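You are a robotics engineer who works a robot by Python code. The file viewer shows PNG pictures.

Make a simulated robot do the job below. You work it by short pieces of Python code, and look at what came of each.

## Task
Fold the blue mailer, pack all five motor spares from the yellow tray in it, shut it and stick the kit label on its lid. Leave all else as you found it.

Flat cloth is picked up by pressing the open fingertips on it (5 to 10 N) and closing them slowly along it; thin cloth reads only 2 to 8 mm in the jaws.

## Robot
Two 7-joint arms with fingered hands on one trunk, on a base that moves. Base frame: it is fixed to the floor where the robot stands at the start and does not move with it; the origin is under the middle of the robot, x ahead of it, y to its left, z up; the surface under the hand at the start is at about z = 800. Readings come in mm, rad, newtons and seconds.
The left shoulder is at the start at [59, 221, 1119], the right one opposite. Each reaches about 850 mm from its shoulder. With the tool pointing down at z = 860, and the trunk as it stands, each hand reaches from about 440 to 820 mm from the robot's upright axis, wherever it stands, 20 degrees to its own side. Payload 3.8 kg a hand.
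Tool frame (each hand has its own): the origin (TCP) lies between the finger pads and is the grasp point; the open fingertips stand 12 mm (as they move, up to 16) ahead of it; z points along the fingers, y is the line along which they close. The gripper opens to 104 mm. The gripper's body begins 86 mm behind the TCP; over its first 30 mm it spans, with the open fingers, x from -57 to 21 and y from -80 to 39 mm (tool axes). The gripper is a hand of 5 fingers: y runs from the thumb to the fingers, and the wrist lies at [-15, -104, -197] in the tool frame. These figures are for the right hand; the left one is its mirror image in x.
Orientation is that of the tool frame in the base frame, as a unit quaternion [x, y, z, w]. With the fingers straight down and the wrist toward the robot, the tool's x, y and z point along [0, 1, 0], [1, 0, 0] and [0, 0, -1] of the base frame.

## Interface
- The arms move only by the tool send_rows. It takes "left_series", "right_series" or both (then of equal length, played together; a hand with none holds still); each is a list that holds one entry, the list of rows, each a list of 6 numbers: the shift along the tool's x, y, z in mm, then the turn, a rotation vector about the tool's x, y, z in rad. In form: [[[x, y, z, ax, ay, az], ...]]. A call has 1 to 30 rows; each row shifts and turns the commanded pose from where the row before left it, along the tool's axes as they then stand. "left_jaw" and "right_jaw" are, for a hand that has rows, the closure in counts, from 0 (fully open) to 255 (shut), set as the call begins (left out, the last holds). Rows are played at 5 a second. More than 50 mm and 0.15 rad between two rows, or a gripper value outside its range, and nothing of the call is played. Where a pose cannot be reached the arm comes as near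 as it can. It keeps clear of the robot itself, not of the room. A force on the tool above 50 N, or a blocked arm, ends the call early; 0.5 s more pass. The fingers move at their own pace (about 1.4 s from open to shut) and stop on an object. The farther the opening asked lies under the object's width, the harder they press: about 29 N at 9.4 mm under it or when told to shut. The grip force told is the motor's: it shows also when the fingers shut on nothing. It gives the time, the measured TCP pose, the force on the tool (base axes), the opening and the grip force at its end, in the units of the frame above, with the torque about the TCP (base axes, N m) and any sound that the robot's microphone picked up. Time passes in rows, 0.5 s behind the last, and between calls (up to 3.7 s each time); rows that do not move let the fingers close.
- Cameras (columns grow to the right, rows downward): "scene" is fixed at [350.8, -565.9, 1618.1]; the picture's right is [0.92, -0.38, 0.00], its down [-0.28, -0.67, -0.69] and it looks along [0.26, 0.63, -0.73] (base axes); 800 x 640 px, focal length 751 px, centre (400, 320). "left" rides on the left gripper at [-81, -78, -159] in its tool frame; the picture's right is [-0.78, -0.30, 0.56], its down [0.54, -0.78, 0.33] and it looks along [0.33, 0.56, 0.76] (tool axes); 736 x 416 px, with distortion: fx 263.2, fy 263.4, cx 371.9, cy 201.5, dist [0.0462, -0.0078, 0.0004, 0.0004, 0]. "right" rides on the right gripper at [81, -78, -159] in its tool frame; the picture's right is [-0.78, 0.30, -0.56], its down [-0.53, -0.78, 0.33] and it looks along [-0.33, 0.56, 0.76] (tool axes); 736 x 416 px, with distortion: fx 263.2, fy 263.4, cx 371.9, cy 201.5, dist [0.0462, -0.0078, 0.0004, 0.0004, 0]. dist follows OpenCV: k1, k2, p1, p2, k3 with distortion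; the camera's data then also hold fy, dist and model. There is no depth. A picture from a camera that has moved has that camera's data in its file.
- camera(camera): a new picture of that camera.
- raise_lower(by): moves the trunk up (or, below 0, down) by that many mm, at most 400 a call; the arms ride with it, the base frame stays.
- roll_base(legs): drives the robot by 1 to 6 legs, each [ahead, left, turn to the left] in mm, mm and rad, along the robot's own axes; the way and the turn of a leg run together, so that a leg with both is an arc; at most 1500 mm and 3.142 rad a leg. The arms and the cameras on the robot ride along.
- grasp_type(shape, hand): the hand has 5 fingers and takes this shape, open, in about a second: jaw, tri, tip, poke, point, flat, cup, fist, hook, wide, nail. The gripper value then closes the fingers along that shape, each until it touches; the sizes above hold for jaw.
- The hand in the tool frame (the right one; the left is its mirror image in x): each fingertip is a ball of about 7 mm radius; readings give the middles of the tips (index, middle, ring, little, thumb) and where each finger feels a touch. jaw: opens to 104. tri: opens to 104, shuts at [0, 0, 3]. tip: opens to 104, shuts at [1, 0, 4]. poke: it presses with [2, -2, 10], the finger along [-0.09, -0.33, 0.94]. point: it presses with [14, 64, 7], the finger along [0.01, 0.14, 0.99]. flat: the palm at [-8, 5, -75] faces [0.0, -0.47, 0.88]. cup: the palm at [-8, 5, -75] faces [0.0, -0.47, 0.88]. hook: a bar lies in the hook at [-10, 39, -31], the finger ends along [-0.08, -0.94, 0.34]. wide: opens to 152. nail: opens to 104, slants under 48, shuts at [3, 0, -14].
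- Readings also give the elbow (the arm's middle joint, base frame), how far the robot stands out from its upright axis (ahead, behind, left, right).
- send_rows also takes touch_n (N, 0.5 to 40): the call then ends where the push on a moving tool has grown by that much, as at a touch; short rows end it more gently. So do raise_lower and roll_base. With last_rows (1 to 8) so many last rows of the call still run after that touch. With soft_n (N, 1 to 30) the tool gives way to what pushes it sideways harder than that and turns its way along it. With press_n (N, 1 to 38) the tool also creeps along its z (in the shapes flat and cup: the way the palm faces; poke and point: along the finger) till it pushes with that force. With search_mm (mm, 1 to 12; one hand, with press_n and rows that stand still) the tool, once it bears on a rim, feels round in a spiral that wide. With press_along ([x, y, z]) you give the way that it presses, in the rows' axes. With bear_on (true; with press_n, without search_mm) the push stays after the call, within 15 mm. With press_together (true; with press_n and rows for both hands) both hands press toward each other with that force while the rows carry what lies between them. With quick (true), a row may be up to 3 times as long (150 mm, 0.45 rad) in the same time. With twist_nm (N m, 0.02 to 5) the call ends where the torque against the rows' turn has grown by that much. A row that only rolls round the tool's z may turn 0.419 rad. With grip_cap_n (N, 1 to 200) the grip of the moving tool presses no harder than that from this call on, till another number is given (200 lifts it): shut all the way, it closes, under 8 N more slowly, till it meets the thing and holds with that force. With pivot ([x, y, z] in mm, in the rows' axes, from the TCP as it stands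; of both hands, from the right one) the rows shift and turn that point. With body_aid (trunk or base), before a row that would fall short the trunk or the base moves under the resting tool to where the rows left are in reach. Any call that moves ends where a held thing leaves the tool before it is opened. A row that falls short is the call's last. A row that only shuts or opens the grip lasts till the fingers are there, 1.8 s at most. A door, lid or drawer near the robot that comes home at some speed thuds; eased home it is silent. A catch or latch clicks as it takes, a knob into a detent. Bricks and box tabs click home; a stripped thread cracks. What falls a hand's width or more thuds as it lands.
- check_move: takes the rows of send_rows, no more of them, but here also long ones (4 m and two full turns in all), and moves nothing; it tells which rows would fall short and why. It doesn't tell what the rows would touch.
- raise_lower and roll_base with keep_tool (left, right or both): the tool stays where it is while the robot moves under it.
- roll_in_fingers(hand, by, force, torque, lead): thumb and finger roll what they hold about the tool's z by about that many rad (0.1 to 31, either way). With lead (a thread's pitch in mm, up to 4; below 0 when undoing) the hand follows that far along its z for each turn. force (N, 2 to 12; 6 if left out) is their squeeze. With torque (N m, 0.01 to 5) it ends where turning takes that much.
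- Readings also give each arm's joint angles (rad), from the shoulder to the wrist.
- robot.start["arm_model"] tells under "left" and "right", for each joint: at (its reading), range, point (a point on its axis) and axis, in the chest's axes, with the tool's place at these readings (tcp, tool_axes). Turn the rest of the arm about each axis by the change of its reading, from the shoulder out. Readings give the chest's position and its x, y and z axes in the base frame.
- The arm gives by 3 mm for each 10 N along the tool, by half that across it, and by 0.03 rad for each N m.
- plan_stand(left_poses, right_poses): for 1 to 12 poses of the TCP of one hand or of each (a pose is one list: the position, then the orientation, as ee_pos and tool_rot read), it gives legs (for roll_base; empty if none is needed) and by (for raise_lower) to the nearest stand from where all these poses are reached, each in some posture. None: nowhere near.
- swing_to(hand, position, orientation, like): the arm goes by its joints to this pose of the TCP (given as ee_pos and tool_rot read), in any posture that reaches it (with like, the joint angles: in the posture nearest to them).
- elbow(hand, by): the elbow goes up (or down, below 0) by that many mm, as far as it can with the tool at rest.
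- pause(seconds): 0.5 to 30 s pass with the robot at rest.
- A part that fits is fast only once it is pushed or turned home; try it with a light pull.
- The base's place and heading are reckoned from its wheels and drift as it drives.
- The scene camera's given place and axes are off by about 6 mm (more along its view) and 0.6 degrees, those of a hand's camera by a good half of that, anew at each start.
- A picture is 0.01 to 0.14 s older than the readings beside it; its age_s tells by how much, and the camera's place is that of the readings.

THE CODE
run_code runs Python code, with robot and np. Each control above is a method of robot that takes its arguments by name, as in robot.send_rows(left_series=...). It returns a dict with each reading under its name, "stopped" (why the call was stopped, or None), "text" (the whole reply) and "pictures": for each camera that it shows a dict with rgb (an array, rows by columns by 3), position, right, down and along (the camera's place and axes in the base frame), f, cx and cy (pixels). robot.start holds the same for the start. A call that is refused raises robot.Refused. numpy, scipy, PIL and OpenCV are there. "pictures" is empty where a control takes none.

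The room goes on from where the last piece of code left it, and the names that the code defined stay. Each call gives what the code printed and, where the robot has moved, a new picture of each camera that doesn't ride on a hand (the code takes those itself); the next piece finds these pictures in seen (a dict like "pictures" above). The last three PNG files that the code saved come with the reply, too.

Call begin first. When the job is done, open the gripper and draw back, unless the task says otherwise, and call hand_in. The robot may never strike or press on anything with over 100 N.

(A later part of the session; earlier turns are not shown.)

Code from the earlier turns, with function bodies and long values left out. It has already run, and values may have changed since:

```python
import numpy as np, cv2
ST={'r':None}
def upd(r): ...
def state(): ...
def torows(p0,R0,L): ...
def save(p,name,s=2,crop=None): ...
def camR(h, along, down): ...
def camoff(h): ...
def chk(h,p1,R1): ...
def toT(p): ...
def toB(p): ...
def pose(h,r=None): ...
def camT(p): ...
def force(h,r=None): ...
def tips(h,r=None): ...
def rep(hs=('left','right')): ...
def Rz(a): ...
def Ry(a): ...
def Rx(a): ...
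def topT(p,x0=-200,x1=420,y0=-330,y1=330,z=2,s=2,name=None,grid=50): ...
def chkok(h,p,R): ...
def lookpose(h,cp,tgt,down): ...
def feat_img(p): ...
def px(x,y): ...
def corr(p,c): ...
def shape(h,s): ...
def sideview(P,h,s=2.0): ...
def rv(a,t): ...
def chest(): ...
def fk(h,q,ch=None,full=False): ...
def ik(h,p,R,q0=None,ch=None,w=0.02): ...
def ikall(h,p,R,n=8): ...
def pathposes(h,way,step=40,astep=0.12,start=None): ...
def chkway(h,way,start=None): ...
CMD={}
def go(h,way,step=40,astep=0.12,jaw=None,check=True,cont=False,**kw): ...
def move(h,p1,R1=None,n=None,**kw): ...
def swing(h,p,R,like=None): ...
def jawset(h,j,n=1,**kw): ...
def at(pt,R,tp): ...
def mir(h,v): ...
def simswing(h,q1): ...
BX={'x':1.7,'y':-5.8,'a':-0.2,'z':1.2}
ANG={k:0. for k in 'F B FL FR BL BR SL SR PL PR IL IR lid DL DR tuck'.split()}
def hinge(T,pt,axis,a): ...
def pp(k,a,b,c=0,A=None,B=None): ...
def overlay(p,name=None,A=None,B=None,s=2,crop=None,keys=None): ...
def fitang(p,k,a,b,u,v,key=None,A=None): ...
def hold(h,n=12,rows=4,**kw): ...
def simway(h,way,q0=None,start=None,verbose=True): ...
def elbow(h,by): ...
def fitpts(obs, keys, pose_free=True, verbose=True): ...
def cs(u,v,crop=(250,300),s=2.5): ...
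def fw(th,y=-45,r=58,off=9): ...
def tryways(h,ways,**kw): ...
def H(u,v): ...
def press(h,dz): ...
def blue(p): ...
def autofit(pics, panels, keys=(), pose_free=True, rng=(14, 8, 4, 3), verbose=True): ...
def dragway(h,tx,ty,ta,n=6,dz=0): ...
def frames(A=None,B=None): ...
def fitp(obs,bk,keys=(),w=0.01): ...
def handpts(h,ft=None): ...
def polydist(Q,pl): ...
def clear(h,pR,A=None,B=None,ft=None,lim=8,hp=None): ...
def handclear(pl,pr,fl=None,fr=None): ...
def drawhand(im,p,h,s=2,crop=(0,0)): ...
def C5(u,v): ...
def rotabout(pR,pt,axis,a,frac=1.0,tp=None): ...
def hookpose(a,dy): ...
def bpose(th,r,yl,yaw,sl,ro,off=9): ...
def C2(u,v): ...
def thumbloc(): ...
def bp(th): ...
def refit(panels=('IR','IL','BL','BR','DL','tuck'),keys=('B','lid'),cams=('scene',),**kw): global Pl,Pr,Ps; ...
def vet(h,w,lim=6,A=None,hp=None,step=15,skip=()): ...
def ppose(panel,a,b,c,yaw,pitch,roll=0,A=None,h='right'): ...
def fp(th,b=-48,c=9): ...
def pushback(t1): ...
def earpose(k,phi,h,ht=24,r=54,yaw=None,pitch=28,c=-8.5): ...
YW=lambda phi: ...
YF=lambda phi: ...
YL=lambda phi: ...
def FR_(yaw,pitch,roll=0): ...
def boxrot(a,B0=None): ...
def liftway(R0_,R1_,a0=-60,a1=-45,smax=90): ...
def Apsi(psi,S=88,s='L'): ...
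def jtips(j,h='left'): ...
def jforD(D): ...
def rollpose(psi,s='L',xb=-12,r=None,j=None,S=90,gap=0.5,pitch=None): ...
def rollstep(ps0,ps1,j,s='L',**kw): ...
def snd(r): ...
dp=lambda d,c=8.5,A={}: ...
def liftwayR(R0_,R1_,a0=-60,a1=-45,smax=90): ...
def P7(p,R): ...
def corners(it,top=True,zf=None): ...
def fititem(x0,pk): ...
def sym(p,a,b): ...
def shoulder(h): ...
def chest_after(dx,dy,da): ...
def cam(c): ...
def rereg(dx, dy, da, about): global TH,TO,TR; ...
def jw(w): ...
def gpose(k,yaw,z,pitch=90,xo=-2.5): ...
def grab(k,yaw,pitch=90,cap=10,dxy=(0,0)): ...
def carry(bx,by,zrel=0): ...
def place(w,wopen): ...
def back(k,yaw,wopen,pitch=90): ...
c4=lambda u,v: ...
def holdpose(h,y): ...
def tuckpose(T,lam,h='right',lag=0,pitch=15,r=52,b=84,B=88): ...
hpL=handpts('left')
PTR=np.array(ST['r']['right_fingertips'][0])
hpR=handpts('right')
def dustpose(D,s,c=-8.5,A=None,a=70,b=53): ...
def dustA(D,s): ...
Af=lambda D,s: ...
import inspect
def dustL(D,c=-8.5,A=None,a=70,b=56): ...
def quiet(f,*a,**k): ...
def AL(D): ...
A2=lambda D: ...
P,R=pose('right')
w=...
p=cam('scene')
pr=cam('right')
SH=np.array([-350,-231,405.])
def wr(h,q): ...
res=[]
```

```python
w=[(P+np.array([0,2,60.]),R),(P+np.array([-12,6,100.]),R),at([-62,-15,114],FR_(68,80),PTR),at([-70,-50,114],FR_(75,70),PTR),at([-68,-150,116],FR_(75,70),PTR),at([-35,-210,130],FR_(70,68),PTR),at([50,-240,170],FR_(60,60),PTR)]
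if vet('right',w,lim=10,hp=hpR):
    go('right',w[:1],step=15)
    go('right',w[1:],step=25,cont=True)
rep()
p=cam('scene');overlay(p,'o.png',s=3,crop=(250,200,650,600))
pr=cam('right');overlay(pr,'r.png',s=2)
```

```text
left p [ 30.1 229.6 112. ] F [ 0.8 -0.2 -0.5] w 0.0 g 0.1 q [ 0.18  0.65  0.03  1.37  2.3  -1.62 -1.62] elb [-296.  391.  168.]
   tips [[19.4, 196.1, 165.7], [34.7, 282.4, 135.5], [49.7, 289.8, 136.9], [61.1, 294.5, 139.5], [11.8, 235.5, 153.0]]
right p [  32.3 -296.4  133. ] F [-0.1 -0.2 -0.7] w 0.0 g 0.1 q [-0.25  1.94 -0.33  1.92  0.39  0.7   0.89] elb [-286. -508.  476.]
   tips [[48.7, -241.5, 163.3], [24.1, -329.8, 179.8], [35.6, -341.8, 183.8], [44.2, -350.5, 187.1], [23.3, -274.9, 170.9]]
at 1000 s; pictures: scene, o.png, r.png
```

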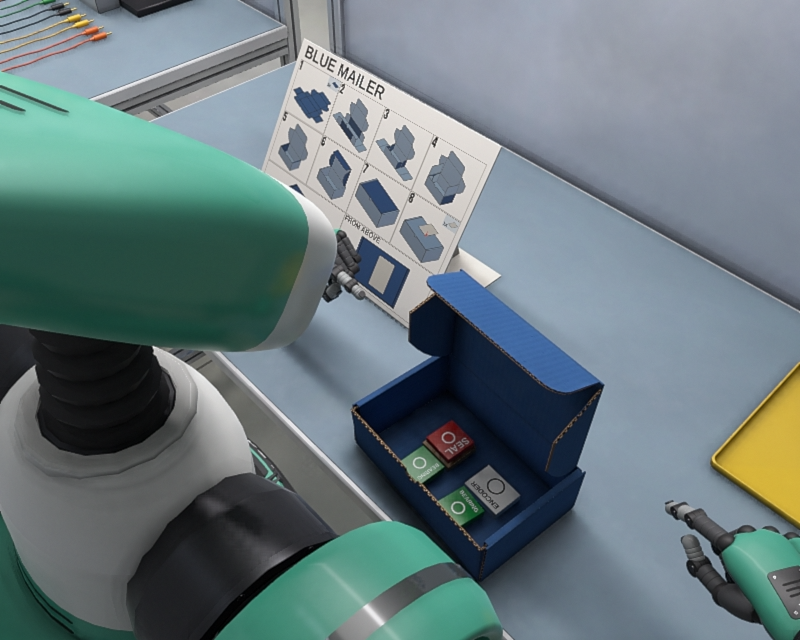

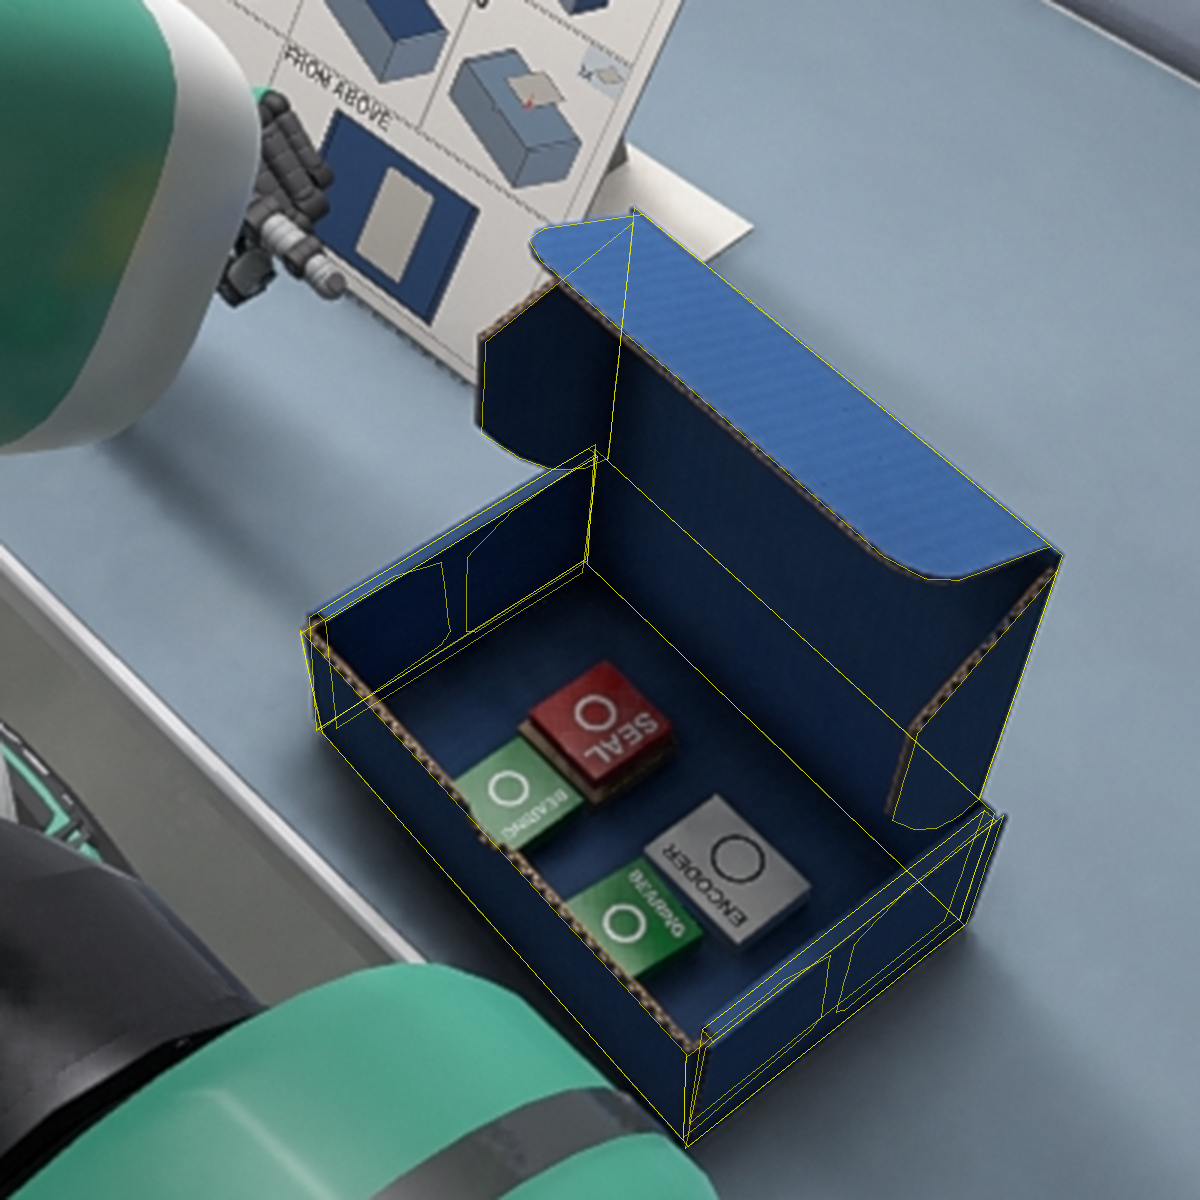

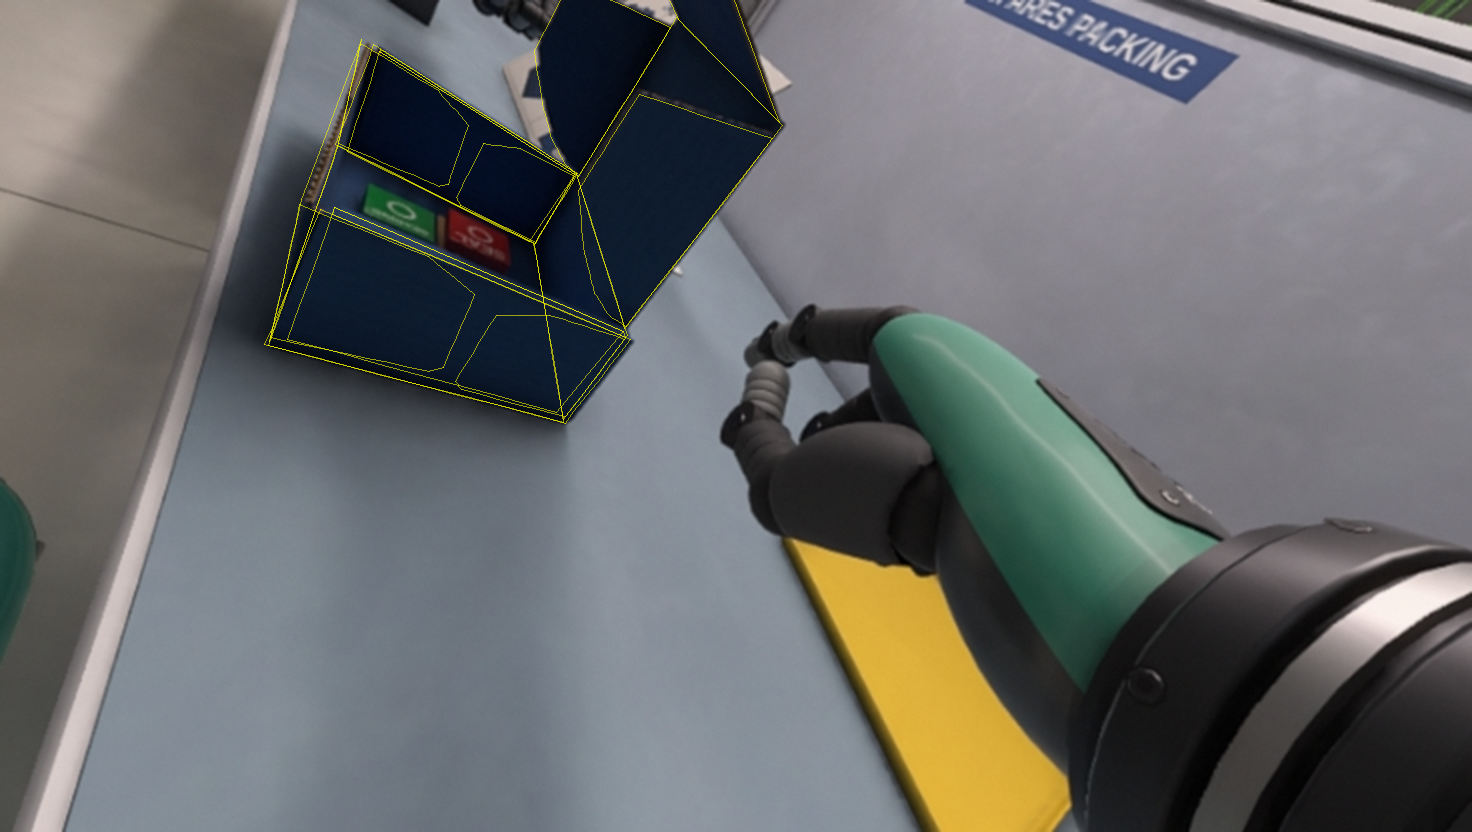

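```python
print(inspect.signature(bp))
def bpt(x,y,z): return Rz(BX['a'])@np.array([x,y,0.])+np.array([BX['x'],BX['y'],z])
print(pp('B',55,-50,-9).round(1), bpt(86,-50,56).round(1), pp('lid',0,0,0).round(1), pp('tuck',0,0,0).round(1), pp('tuck',74.5,0,0).round(1))
for yaw in [95,105,115]:
  for pit in [45,60]:
    q=at(pp('B',55,-55,-9),FR_(yaw+BX['a'],pit),PTR)
    print(yaw,pit,q[0].round(),round(np.linalg.norm(wr('right',q)-SH)),clear('right',q,lim=25,hp=hpR))
q=at(pp('B',55,-55,-9),FR_(100+BX['a'],55),PTR)
sol=ikall('right',*q)
```

```text
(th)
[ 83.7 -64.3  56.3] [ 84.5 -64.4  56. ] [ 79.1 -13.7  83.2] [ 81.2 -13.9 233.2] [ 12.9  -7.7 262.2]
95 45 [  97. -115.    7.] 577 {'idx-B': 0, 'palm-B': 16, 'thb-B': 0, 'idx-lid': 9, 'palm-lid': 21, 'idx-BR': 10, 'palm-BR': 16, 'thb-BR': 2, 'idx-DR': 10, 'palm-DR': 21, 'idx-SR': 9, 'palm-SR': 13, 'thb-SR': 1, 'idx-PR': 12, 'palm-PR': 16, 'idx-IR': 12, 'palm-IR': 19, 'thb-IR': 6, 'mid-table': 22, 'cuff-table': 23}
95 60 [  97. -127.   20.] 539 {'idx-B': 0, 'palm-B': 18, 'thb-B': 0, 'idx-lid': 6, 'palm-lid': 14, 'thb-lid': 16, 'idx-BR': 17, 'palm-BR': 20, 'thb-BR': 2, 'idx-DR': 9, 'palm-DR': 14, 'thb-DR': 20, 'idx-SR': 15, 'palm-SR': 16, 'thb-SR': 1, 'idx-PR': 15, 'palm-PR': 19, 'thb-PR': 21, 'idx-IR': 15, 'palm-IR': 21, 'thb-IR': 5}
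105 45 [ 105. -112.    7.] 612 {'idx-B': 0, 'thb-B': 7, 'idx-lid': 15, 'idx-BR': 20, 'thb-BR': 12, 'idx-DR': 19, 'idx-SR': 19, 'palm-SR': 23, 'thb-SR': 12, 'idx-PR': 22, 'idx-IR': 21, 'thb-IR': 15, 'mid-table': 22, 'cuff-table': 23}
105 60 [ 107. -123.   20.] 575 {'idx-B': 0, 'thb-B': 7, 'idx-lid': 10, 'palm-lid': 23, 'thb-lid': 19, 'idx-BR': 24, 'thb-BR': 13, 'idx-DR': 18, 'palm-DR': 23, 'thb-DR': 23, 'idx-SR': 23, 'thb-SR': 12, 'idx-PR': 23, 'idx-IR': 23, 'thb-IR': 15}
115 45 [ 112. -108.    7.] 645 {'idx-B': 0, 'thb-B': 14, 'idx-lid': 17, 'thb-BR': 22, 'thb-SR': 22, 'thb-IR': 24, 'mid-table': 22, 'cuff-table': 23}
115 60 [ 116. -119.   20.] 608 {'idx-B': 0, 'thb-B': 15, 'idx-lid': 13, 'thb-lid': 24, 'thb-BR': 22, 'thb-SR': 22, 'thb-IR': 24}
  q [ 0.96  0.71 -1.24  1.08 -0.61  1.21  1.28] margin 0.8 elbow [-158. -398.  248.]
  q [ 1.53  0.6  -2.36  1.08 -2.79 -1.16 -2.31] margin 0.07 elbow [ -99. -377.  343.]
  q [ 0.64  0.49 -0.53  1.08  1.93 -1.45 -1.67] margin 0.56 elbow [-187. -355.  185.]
at 1000 s; pictures: none, as the robot has not moved
```

```python
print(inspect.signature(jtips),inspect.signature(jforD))
JD=jforD(70);print(JD,jtips(JD,'left'))
def strad(lam,T,r,phi=None,yb=-10,D=None,B=90.5,gap=0,jt=None):
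    A={'lid':lam,'tuck':T,'B':B}
    th=pp('tuck',r,yb,-8.25-gap,A=A)
    jt=np.array(jtips(JD,'left')) if jt is None else jt
    tt=jt[4];ft=(jt[0]+jt[1])/2
    Fl=frames(A)['lid'];n=-Fl[:3,2];o=Fl[:3,3]
    def fg(ph):
        R=FR_(BX['a'],ph);P=th-R@tt
        return (P+R@ft-o)@n-8.25
    if phi is None:
        from scipy.optimize import brentq
        phi=brentq(fg,40,150)
    R=FR_(BX['a'],phi);P=th-R@tt
    s=150-(P+R@ft-o)@Fl[:3,0]
    return (P,R),A,phi,fg(phi),s
try:
  for a in [(0,68,15,100),(15,76,22,100),(30,82,29,100),(40,88,35,None),(50,95,40,None),(58,102,42,None),(66,102,42,None)]:
    q,A,phi,g,s=strad(*a)
    tip=pp('tuck',74.5,0,0,A=A);tb=Rz(-BX['a'])@(tip-np.array([BX['x'],BX['y'],0]))
    print(a,q[0].round(),round(phi),round(g,1),round(s),'tip',tb.round(1),'wr',round(np.linalg.norm(wr('left',q)-shoulder('left'))))
except Exception as e: print(e)
print(Rz(-BX['a'])@(pp('F',82,0,0)-np.array([BX['x'],BX['y'],0])))
```

```text
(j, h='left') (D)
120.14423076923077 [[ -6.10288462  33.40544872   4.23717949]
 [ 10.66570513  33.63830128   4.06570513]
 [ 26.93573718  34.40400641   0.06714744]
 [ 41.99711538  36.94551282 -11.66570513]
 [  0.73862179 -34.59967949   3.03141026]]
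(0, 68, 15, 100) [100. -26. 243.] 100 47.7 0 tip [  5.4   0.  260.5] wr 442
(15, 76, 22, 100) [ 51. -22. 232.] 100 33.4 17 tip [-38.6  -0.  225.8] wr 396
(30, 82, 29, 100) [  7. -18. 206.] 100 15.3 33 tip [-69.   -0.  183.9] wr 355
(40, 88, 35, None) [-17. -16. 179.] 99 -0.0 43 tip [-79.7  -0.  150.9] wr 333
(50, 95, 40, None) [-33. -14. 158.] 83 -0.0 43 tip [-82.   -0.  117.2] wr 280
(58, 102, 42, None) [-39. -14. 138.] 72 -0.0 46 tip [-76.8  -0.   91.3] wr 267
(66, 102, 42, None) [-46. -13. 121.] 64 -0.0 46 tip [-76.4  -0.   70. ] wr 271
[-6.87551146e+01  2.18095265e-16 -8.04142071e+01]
at 1000 s; pictures: none, as the robot has not moved
```

```python
print(Rz(-BX['a'])@(pp('F',-82,0,0)-np.array([BX['x'],BX['y'],0])))
plan=[(0,68,15,100),(7,73,18,100),(15,76,22,100),(30,82,29,100),(40,88,35,None),(50,95,40,None),(58,102,42,None),(66,102,42,None)]
YB=0
qs=[strad(*a,yb=YB)[0] for a in plan]
q0=qs[0]
wl=[(np.array([40,230,260.]),FR_(-75,45)),(np.array([80,140,330.]),FR_(-40,75)),(q0[0]+np.array([0,20,70]),FR_(-10,95)),(q0[0]+np.array([0,0,35]),q0[1])]
print(chkway('left',wl+qs))
qb=at(pp('B',52,-60,-10.5),FR_(102+BX['a'],62),PTR)
print(clear('right',qb,lim=15,hp=hpR),round(np.linalg.norm(wr('right',qb)-shoulder('right'))))
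wr_=[(qb[0]+np.array([0,-130,90]),FR_(80,62)),(qb[0]+np.array([12,-60,25]),qb[1]),(qb[0]+np.array([10,0,0]),qb[1]),qb]
print(vet('right',wr_,lim=8,hp=hpR))
```

```text
[-8.46448854e+01  4.45069046e-16  8.28142071e+01]
(True, 'every row is in reach')
{'idx-B': 2, 'thb-B': 7, 'idx-lid': 11, 'thb-BR': 10, 'thb-SR': 9, 'thb-IR': 12} 556
   [ 105. -131.   20.] {'idx-B': 2, 'thb-B': 7}
True
at 1000 s; pictures: scene
```

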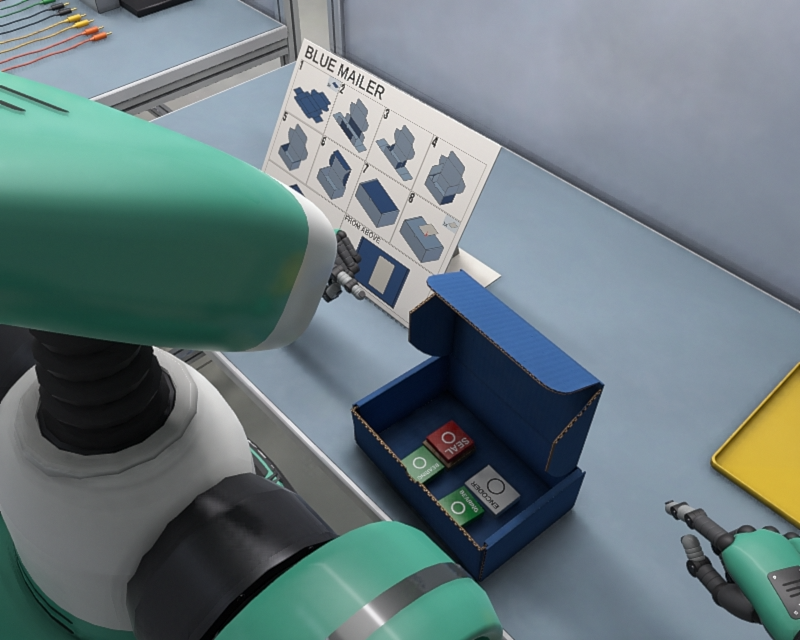

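```python
YB=-42
qs=[strad(*a,yb=YB)[0] for a in plan]
q0=qs[0]
wl=[(np.array([40,230,260.]),FR_(-75,45)),(np.array([80,140,330.]),FR_(-40,75)),(q0[0]+np.array([0,20,70]),FR_(-10,95)),(q0[0]+np.array([0,0,35]),q0[1])]
print(chkway('left',wl+qs))
print(vet('left',wl,lim=20,hp=hpL))
qb=at(pp('B',52,-52,-10.5),FR_(103+BX['a'],62),PTR)
print(clear('right',qb,lim=15,hp=hpR))
wr_=[(qb[0]+np.array([0,-130,90]),FR_(80,62)),(qb[0]+np.array([12,-60,25]),qb[1]),(qb[0]+np.array([10,0,0]),qb[1])]
go('right',wr_,step=25)
go('left',wl[:2],step=35)
shape('left','jaw')
jawset('left',int(round(JD)),n=4,grip_cap_n=30)
rep()
p=cam('scene');overlay(p,'o.png',s=3,crop=(250,200,750,640))
pr=cam('right');overlay(pr,'r.png',s=2)
pl=cam('left');overlay(pl,'l.png',s=2)
```

```text
(True, 'every row is in reach')
True
{'idx-B': 2, 'thb-B': 7, 'idx-lid': 11, 'thb-BR': 13, 'thb-SR': 12}
left p [ 81.1 140.2 330.4] F [-0.1  0.1  0.1] w 55.7 g 0.2 q [ 0.99  1.07 -0.49  2.2   1.36 -1.24  0.24] elb [-215.  462.  322.]
   tips [[103.7, 112.5, 335.2], [114.8, 126.1, 336.2], [124.4, 139.4, 339.3], [131.2, 152.7, 349.3], [54.8, 162.1, 318.4]]
right p [ 117.5 -121.4   20.4] F [ 0.  -0.1 -0. ] w 0.0 g 0.0 q [ 0.84  0.56 -0.83  1.03 -1.1   1.37  1.47] elb [-157. -365.  220.]
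   tips [[97.0, -67.7, 50.4], [131.2, -152.6, 67.4], [147.6, -155.1, 71.5], [159.7, -156.8, 74.9], [97.2, -109.5, 58.2]]
at 1011 s; pictures: scene, o.png, r.png, l.png
```

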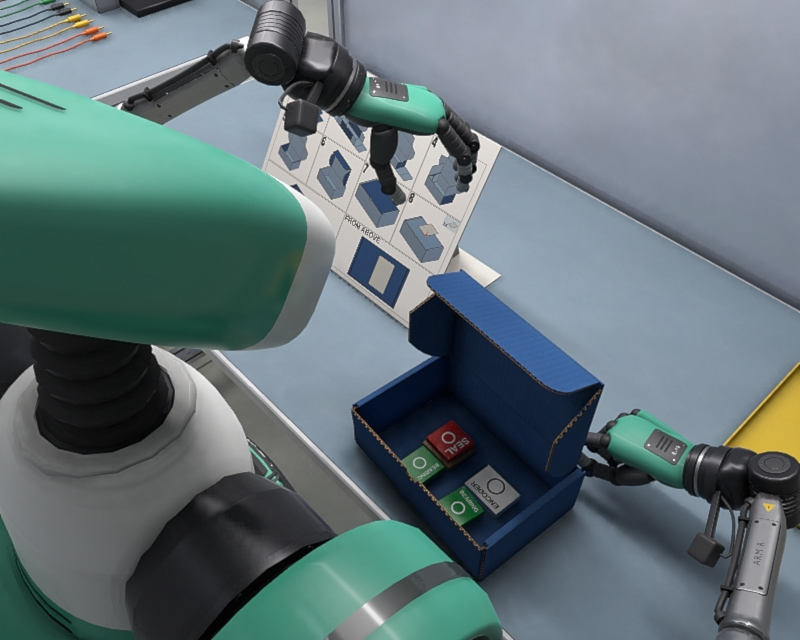

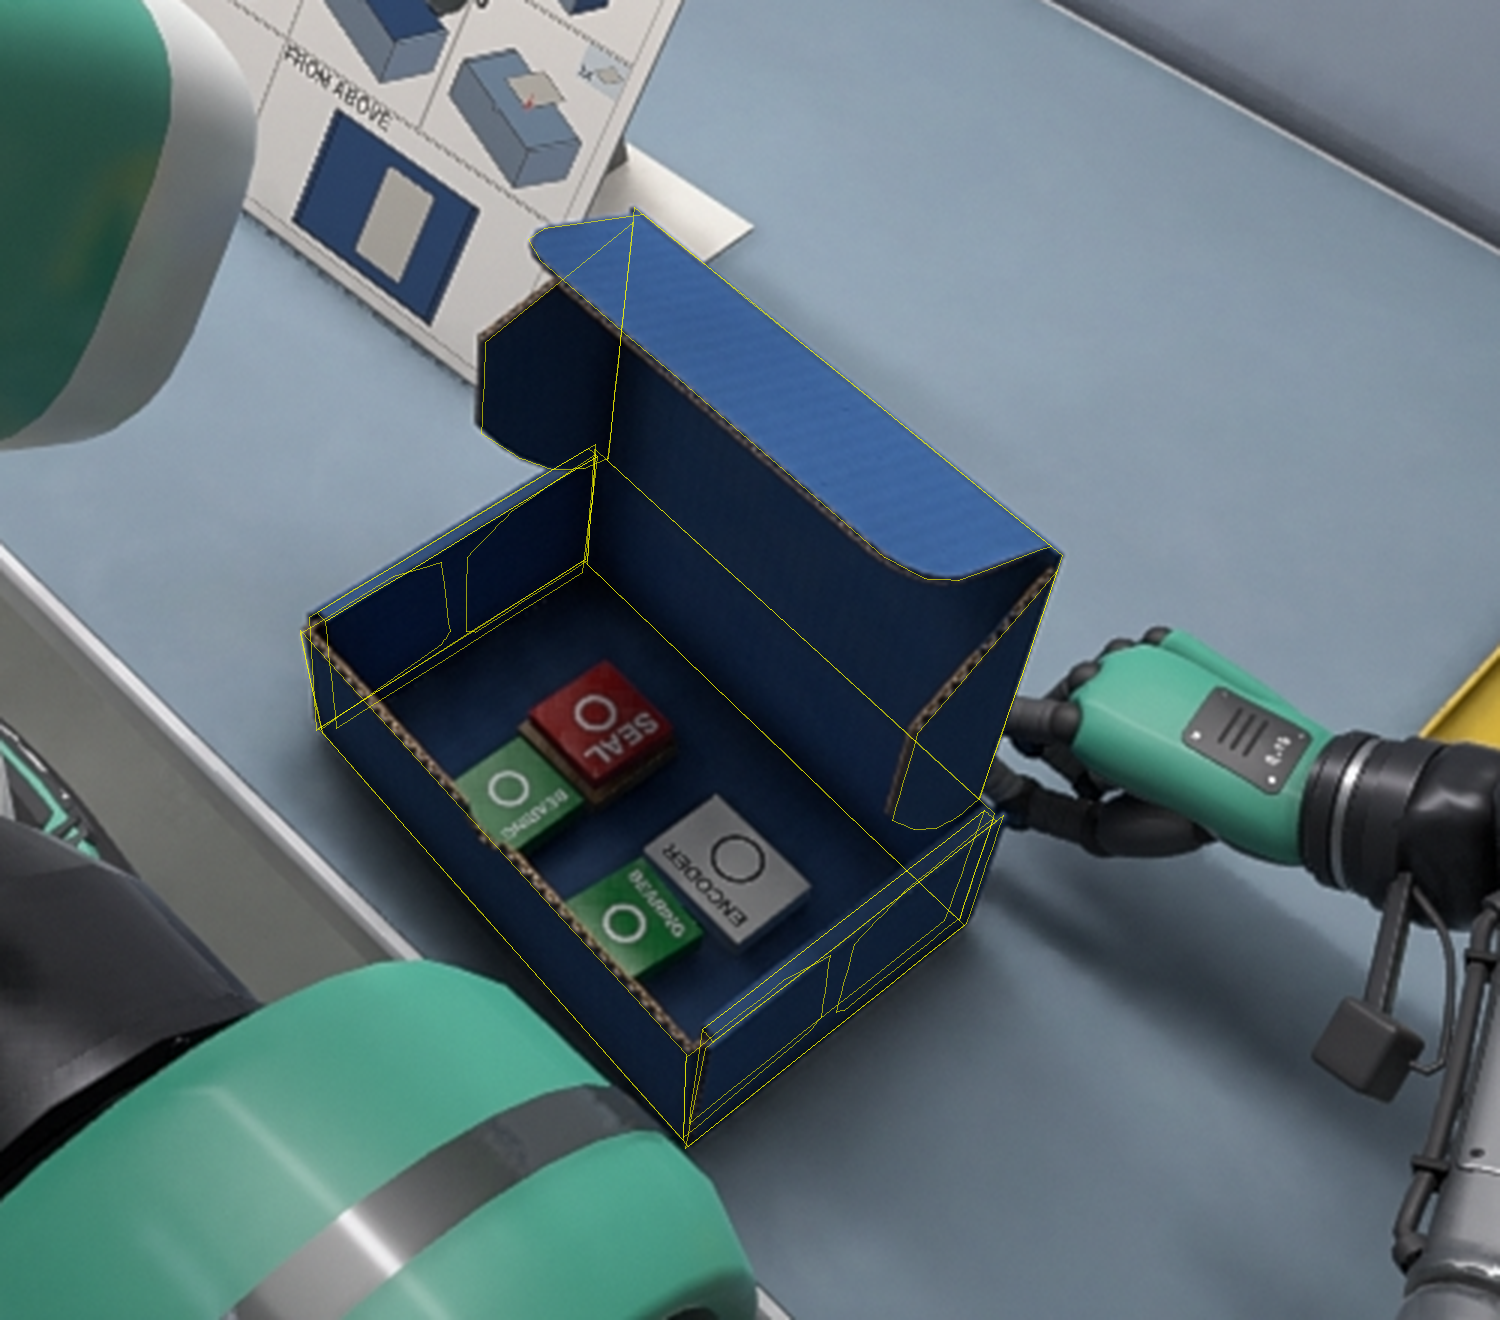

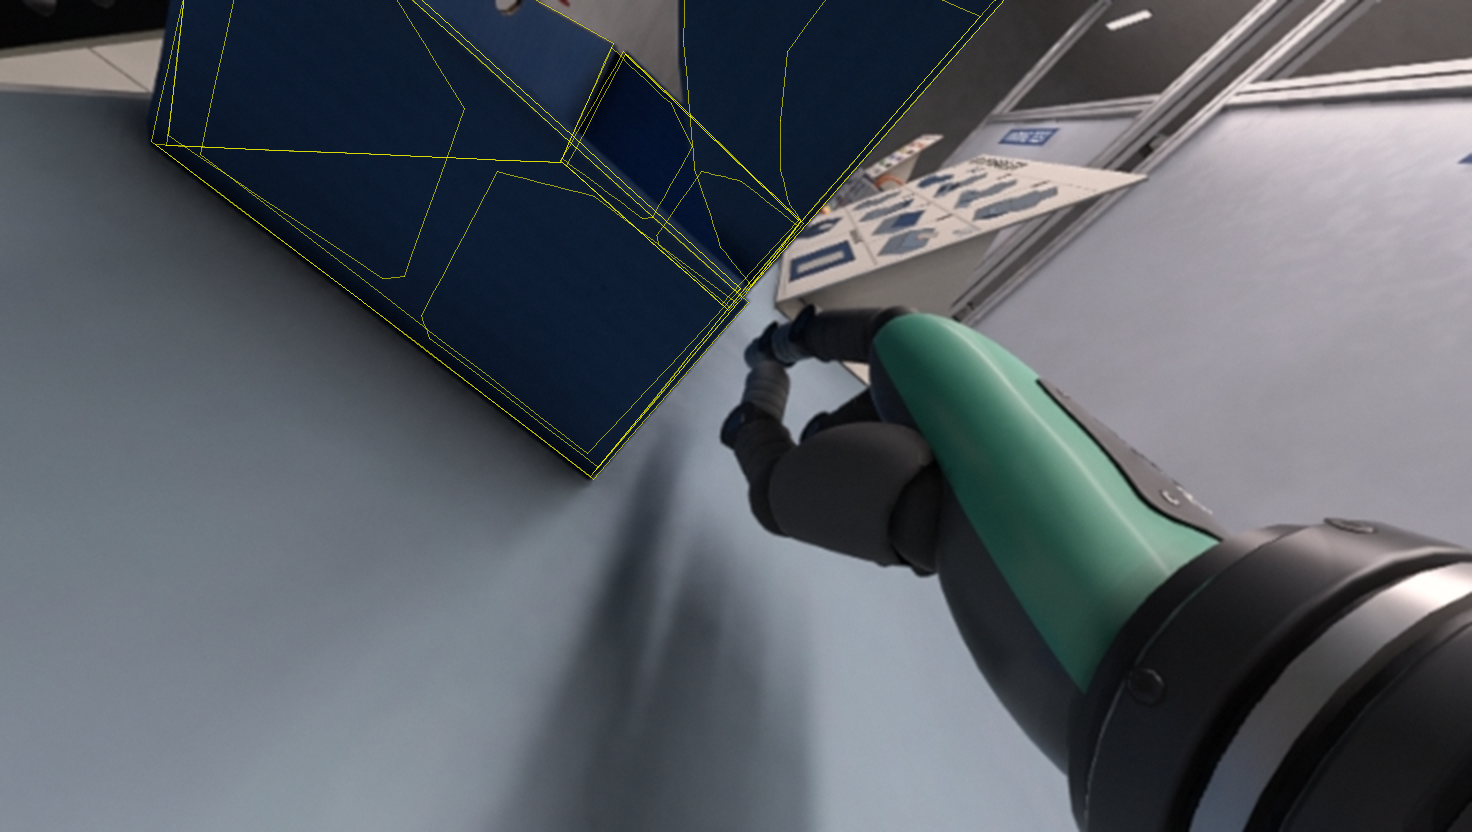

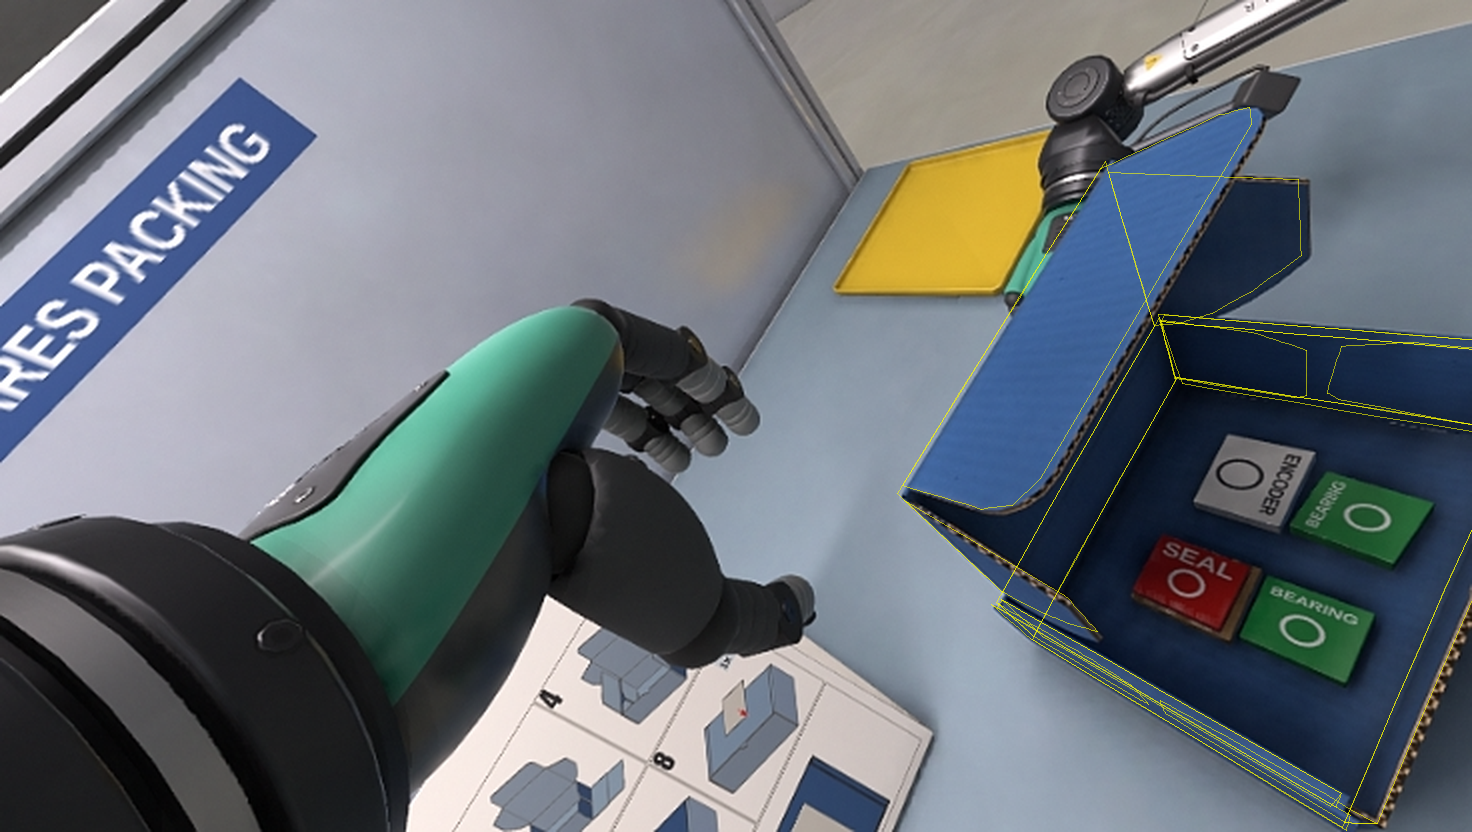

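```python
c=CMD['right']
go('right',[(c[0]+Rz(BX['a'])@np.array([-12.,0,0]),c[1])],step=4,cont=True)
q0g=strad(-1,68,15,100,yb=YB,gap=8)[0]
go('left',wl[2:],step=30)
go('left',[q0g],step=8,cont=True)
rep()
print('thumb target',pp('tuck',15,YB,-16.25).round(1))
p=cam('scene');overlay(p,'o.png',s=3,crop=(300,150,750,600))
pr=cam('right');overlay(pr,'r.png',s=2)
pl=cam('left');overlay(pl,'l.png',s=2)
```

```text
left p [101.7 -59.8 249.7] F [ 0.5 -0.5 -0.8] w 55.7 g 0.1 q [ 1.41  0.23 -1.13  1.67  0.9  -1.78  1.11] elb [-62. 252. 340.]
   tips [[134.8, -69.6, 239.2], [136.6, -52.2, 240.1], [138.4, -35.9, 243.4], [140.0, -20.8, 253.9], [65.8, -56.5, 253.3]]
right p [ 106.6 -119.1   20.6] F [-0.1  0.3  0. ] w 0.0 g 0.1 q [ 0.8   0.59 -0.83  1.11 -1.09  1.34  1.48] elb [-168. -374.  219.]
   tips [[86.2, -65.4, 50.6], [120.3, -150.4, 67.6], [136.6, -152.9, 71.7], [148.8, -154.6, 75.1], [86.3, -107.3, 58.4]]
thumb target [ 70. -55. 254.]
at 1015 s; pictures: scene, o.png, r.png, l.png
```

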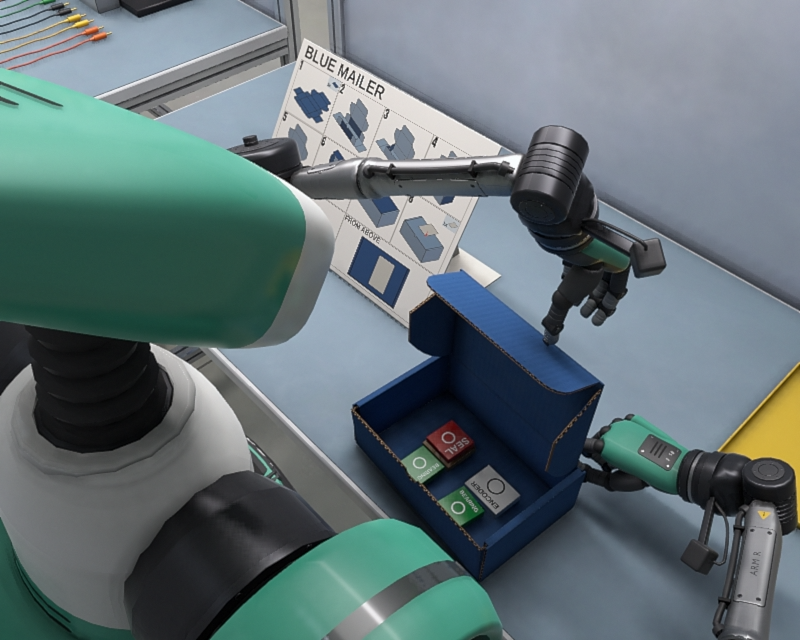

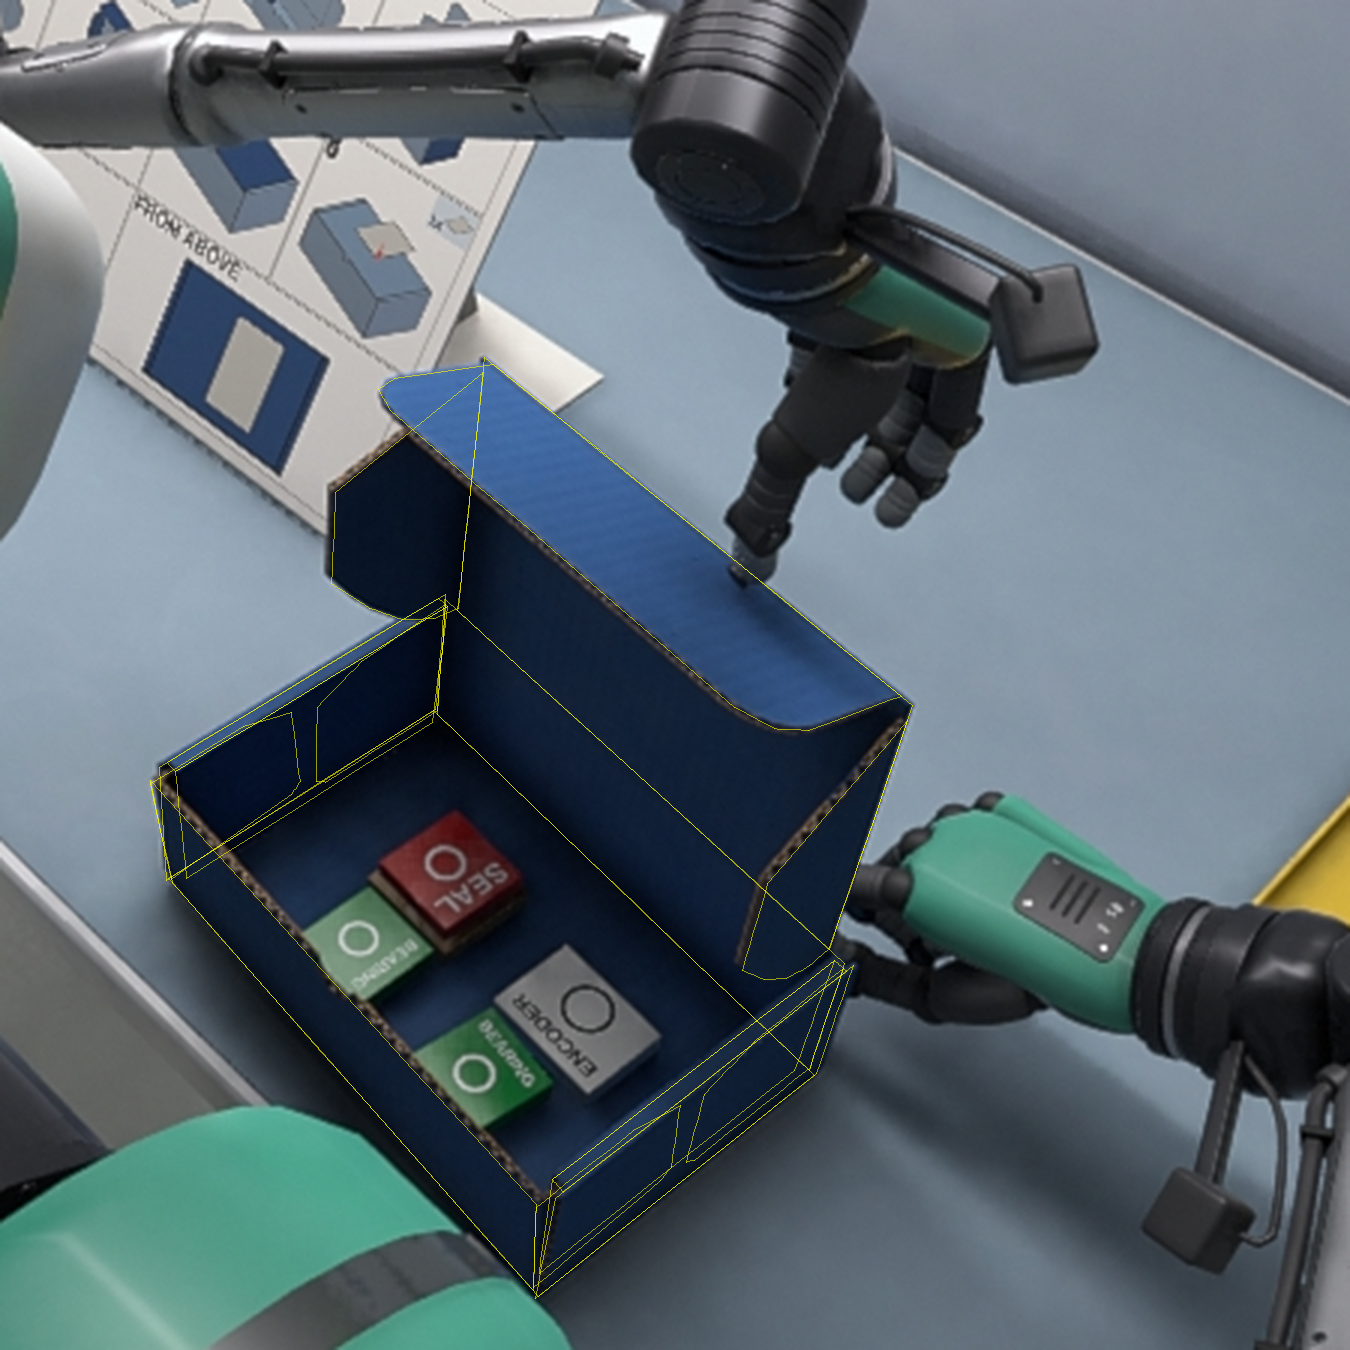

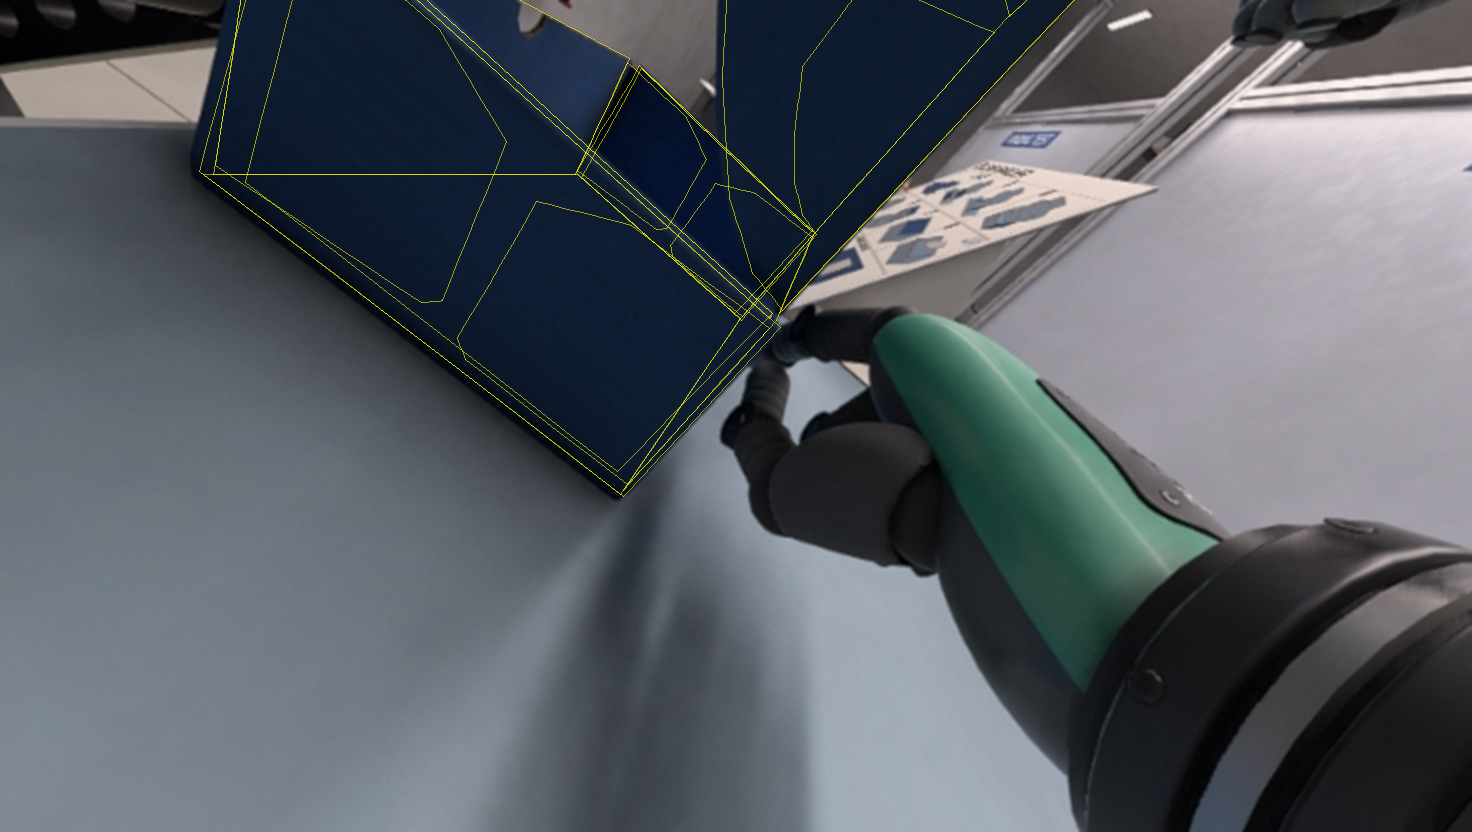

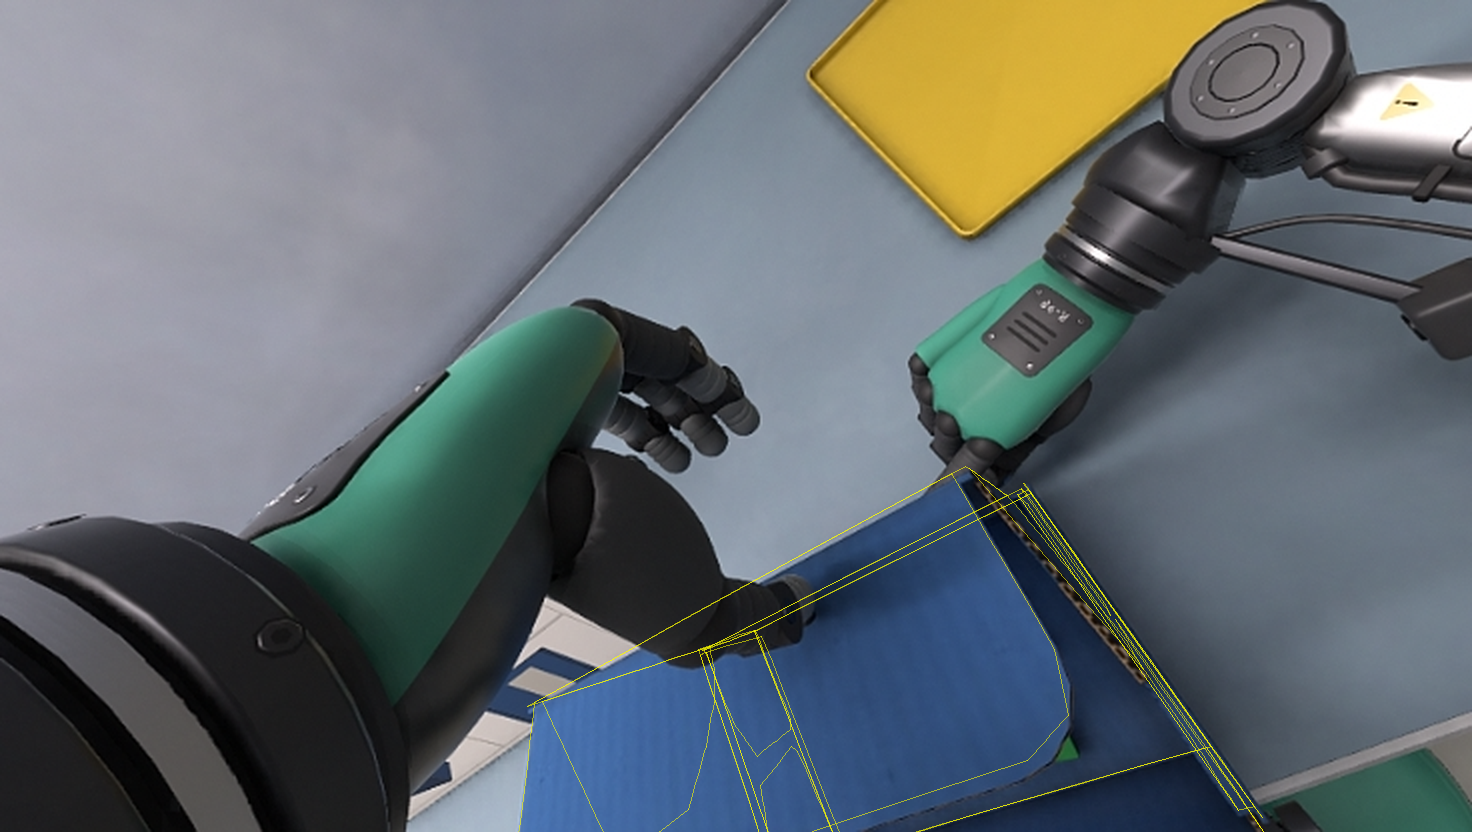

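```python
def sw(pl,step=6):
    qs=[strad(*a,yb=YB)[0] for a in pl]
    r=go('left',qs,step=step,cont=True)
    print(ST['r'].get('stopped'),ST['r'].get('heard'))
sw([(0,69,15,100),(4,72,17,100),(9,74,19,100),(15,76,22,100),(22,79,25,100),(28,81,28,100)])
rep()
A={'lid':28,'tuck':81}
p=cam('scene');overlay(p,'o.png',A=A,s=3,crop=(300,200,700,600))
pr=cam('right');overlay(pr,'r.png',A=A,s=2)
pl=cam('left');overlay(pl,'l.png',A=A,s=2)
```

```text
None None
left p [  7.4 -51.9 210.1] F [ 0.3 -0.6  0.8] w 55.7 g 0.0 q [ 1.41  0.36 -1.28  2.04  0.96 -1.8   1.41] elb [-69. 288. 335.]
   tips [[40.4, -61.8, 199.5], [42.3, -44.4, 200.4], [44.1, -28.1, 203.7], [46.4, -13.7, 213.8], [-28.5, -48.6, 213.8]]
right p [ 106.5 -119.2   20.6] F [-0.5 -0.1 -0.3] w 0.0 g 0.1 q [ 0.8   0.59 -0.83  1.11 -1.09  1.34  1.49] elb [-168. -376.  217.]
   tips [[86.1, -65.5, 50.6], [120.2, -150.5, 67.6], [136.5, -153.0, 71.7], [148.6, -154.7, 75.1], [86.2, -107.3, 58.4]]
    None {'left_touch': [None, None, None, None, [0.0, -33.1, 9.2]]}
at 1020 s; pictures: scene, o.png, r.png, l.png
```

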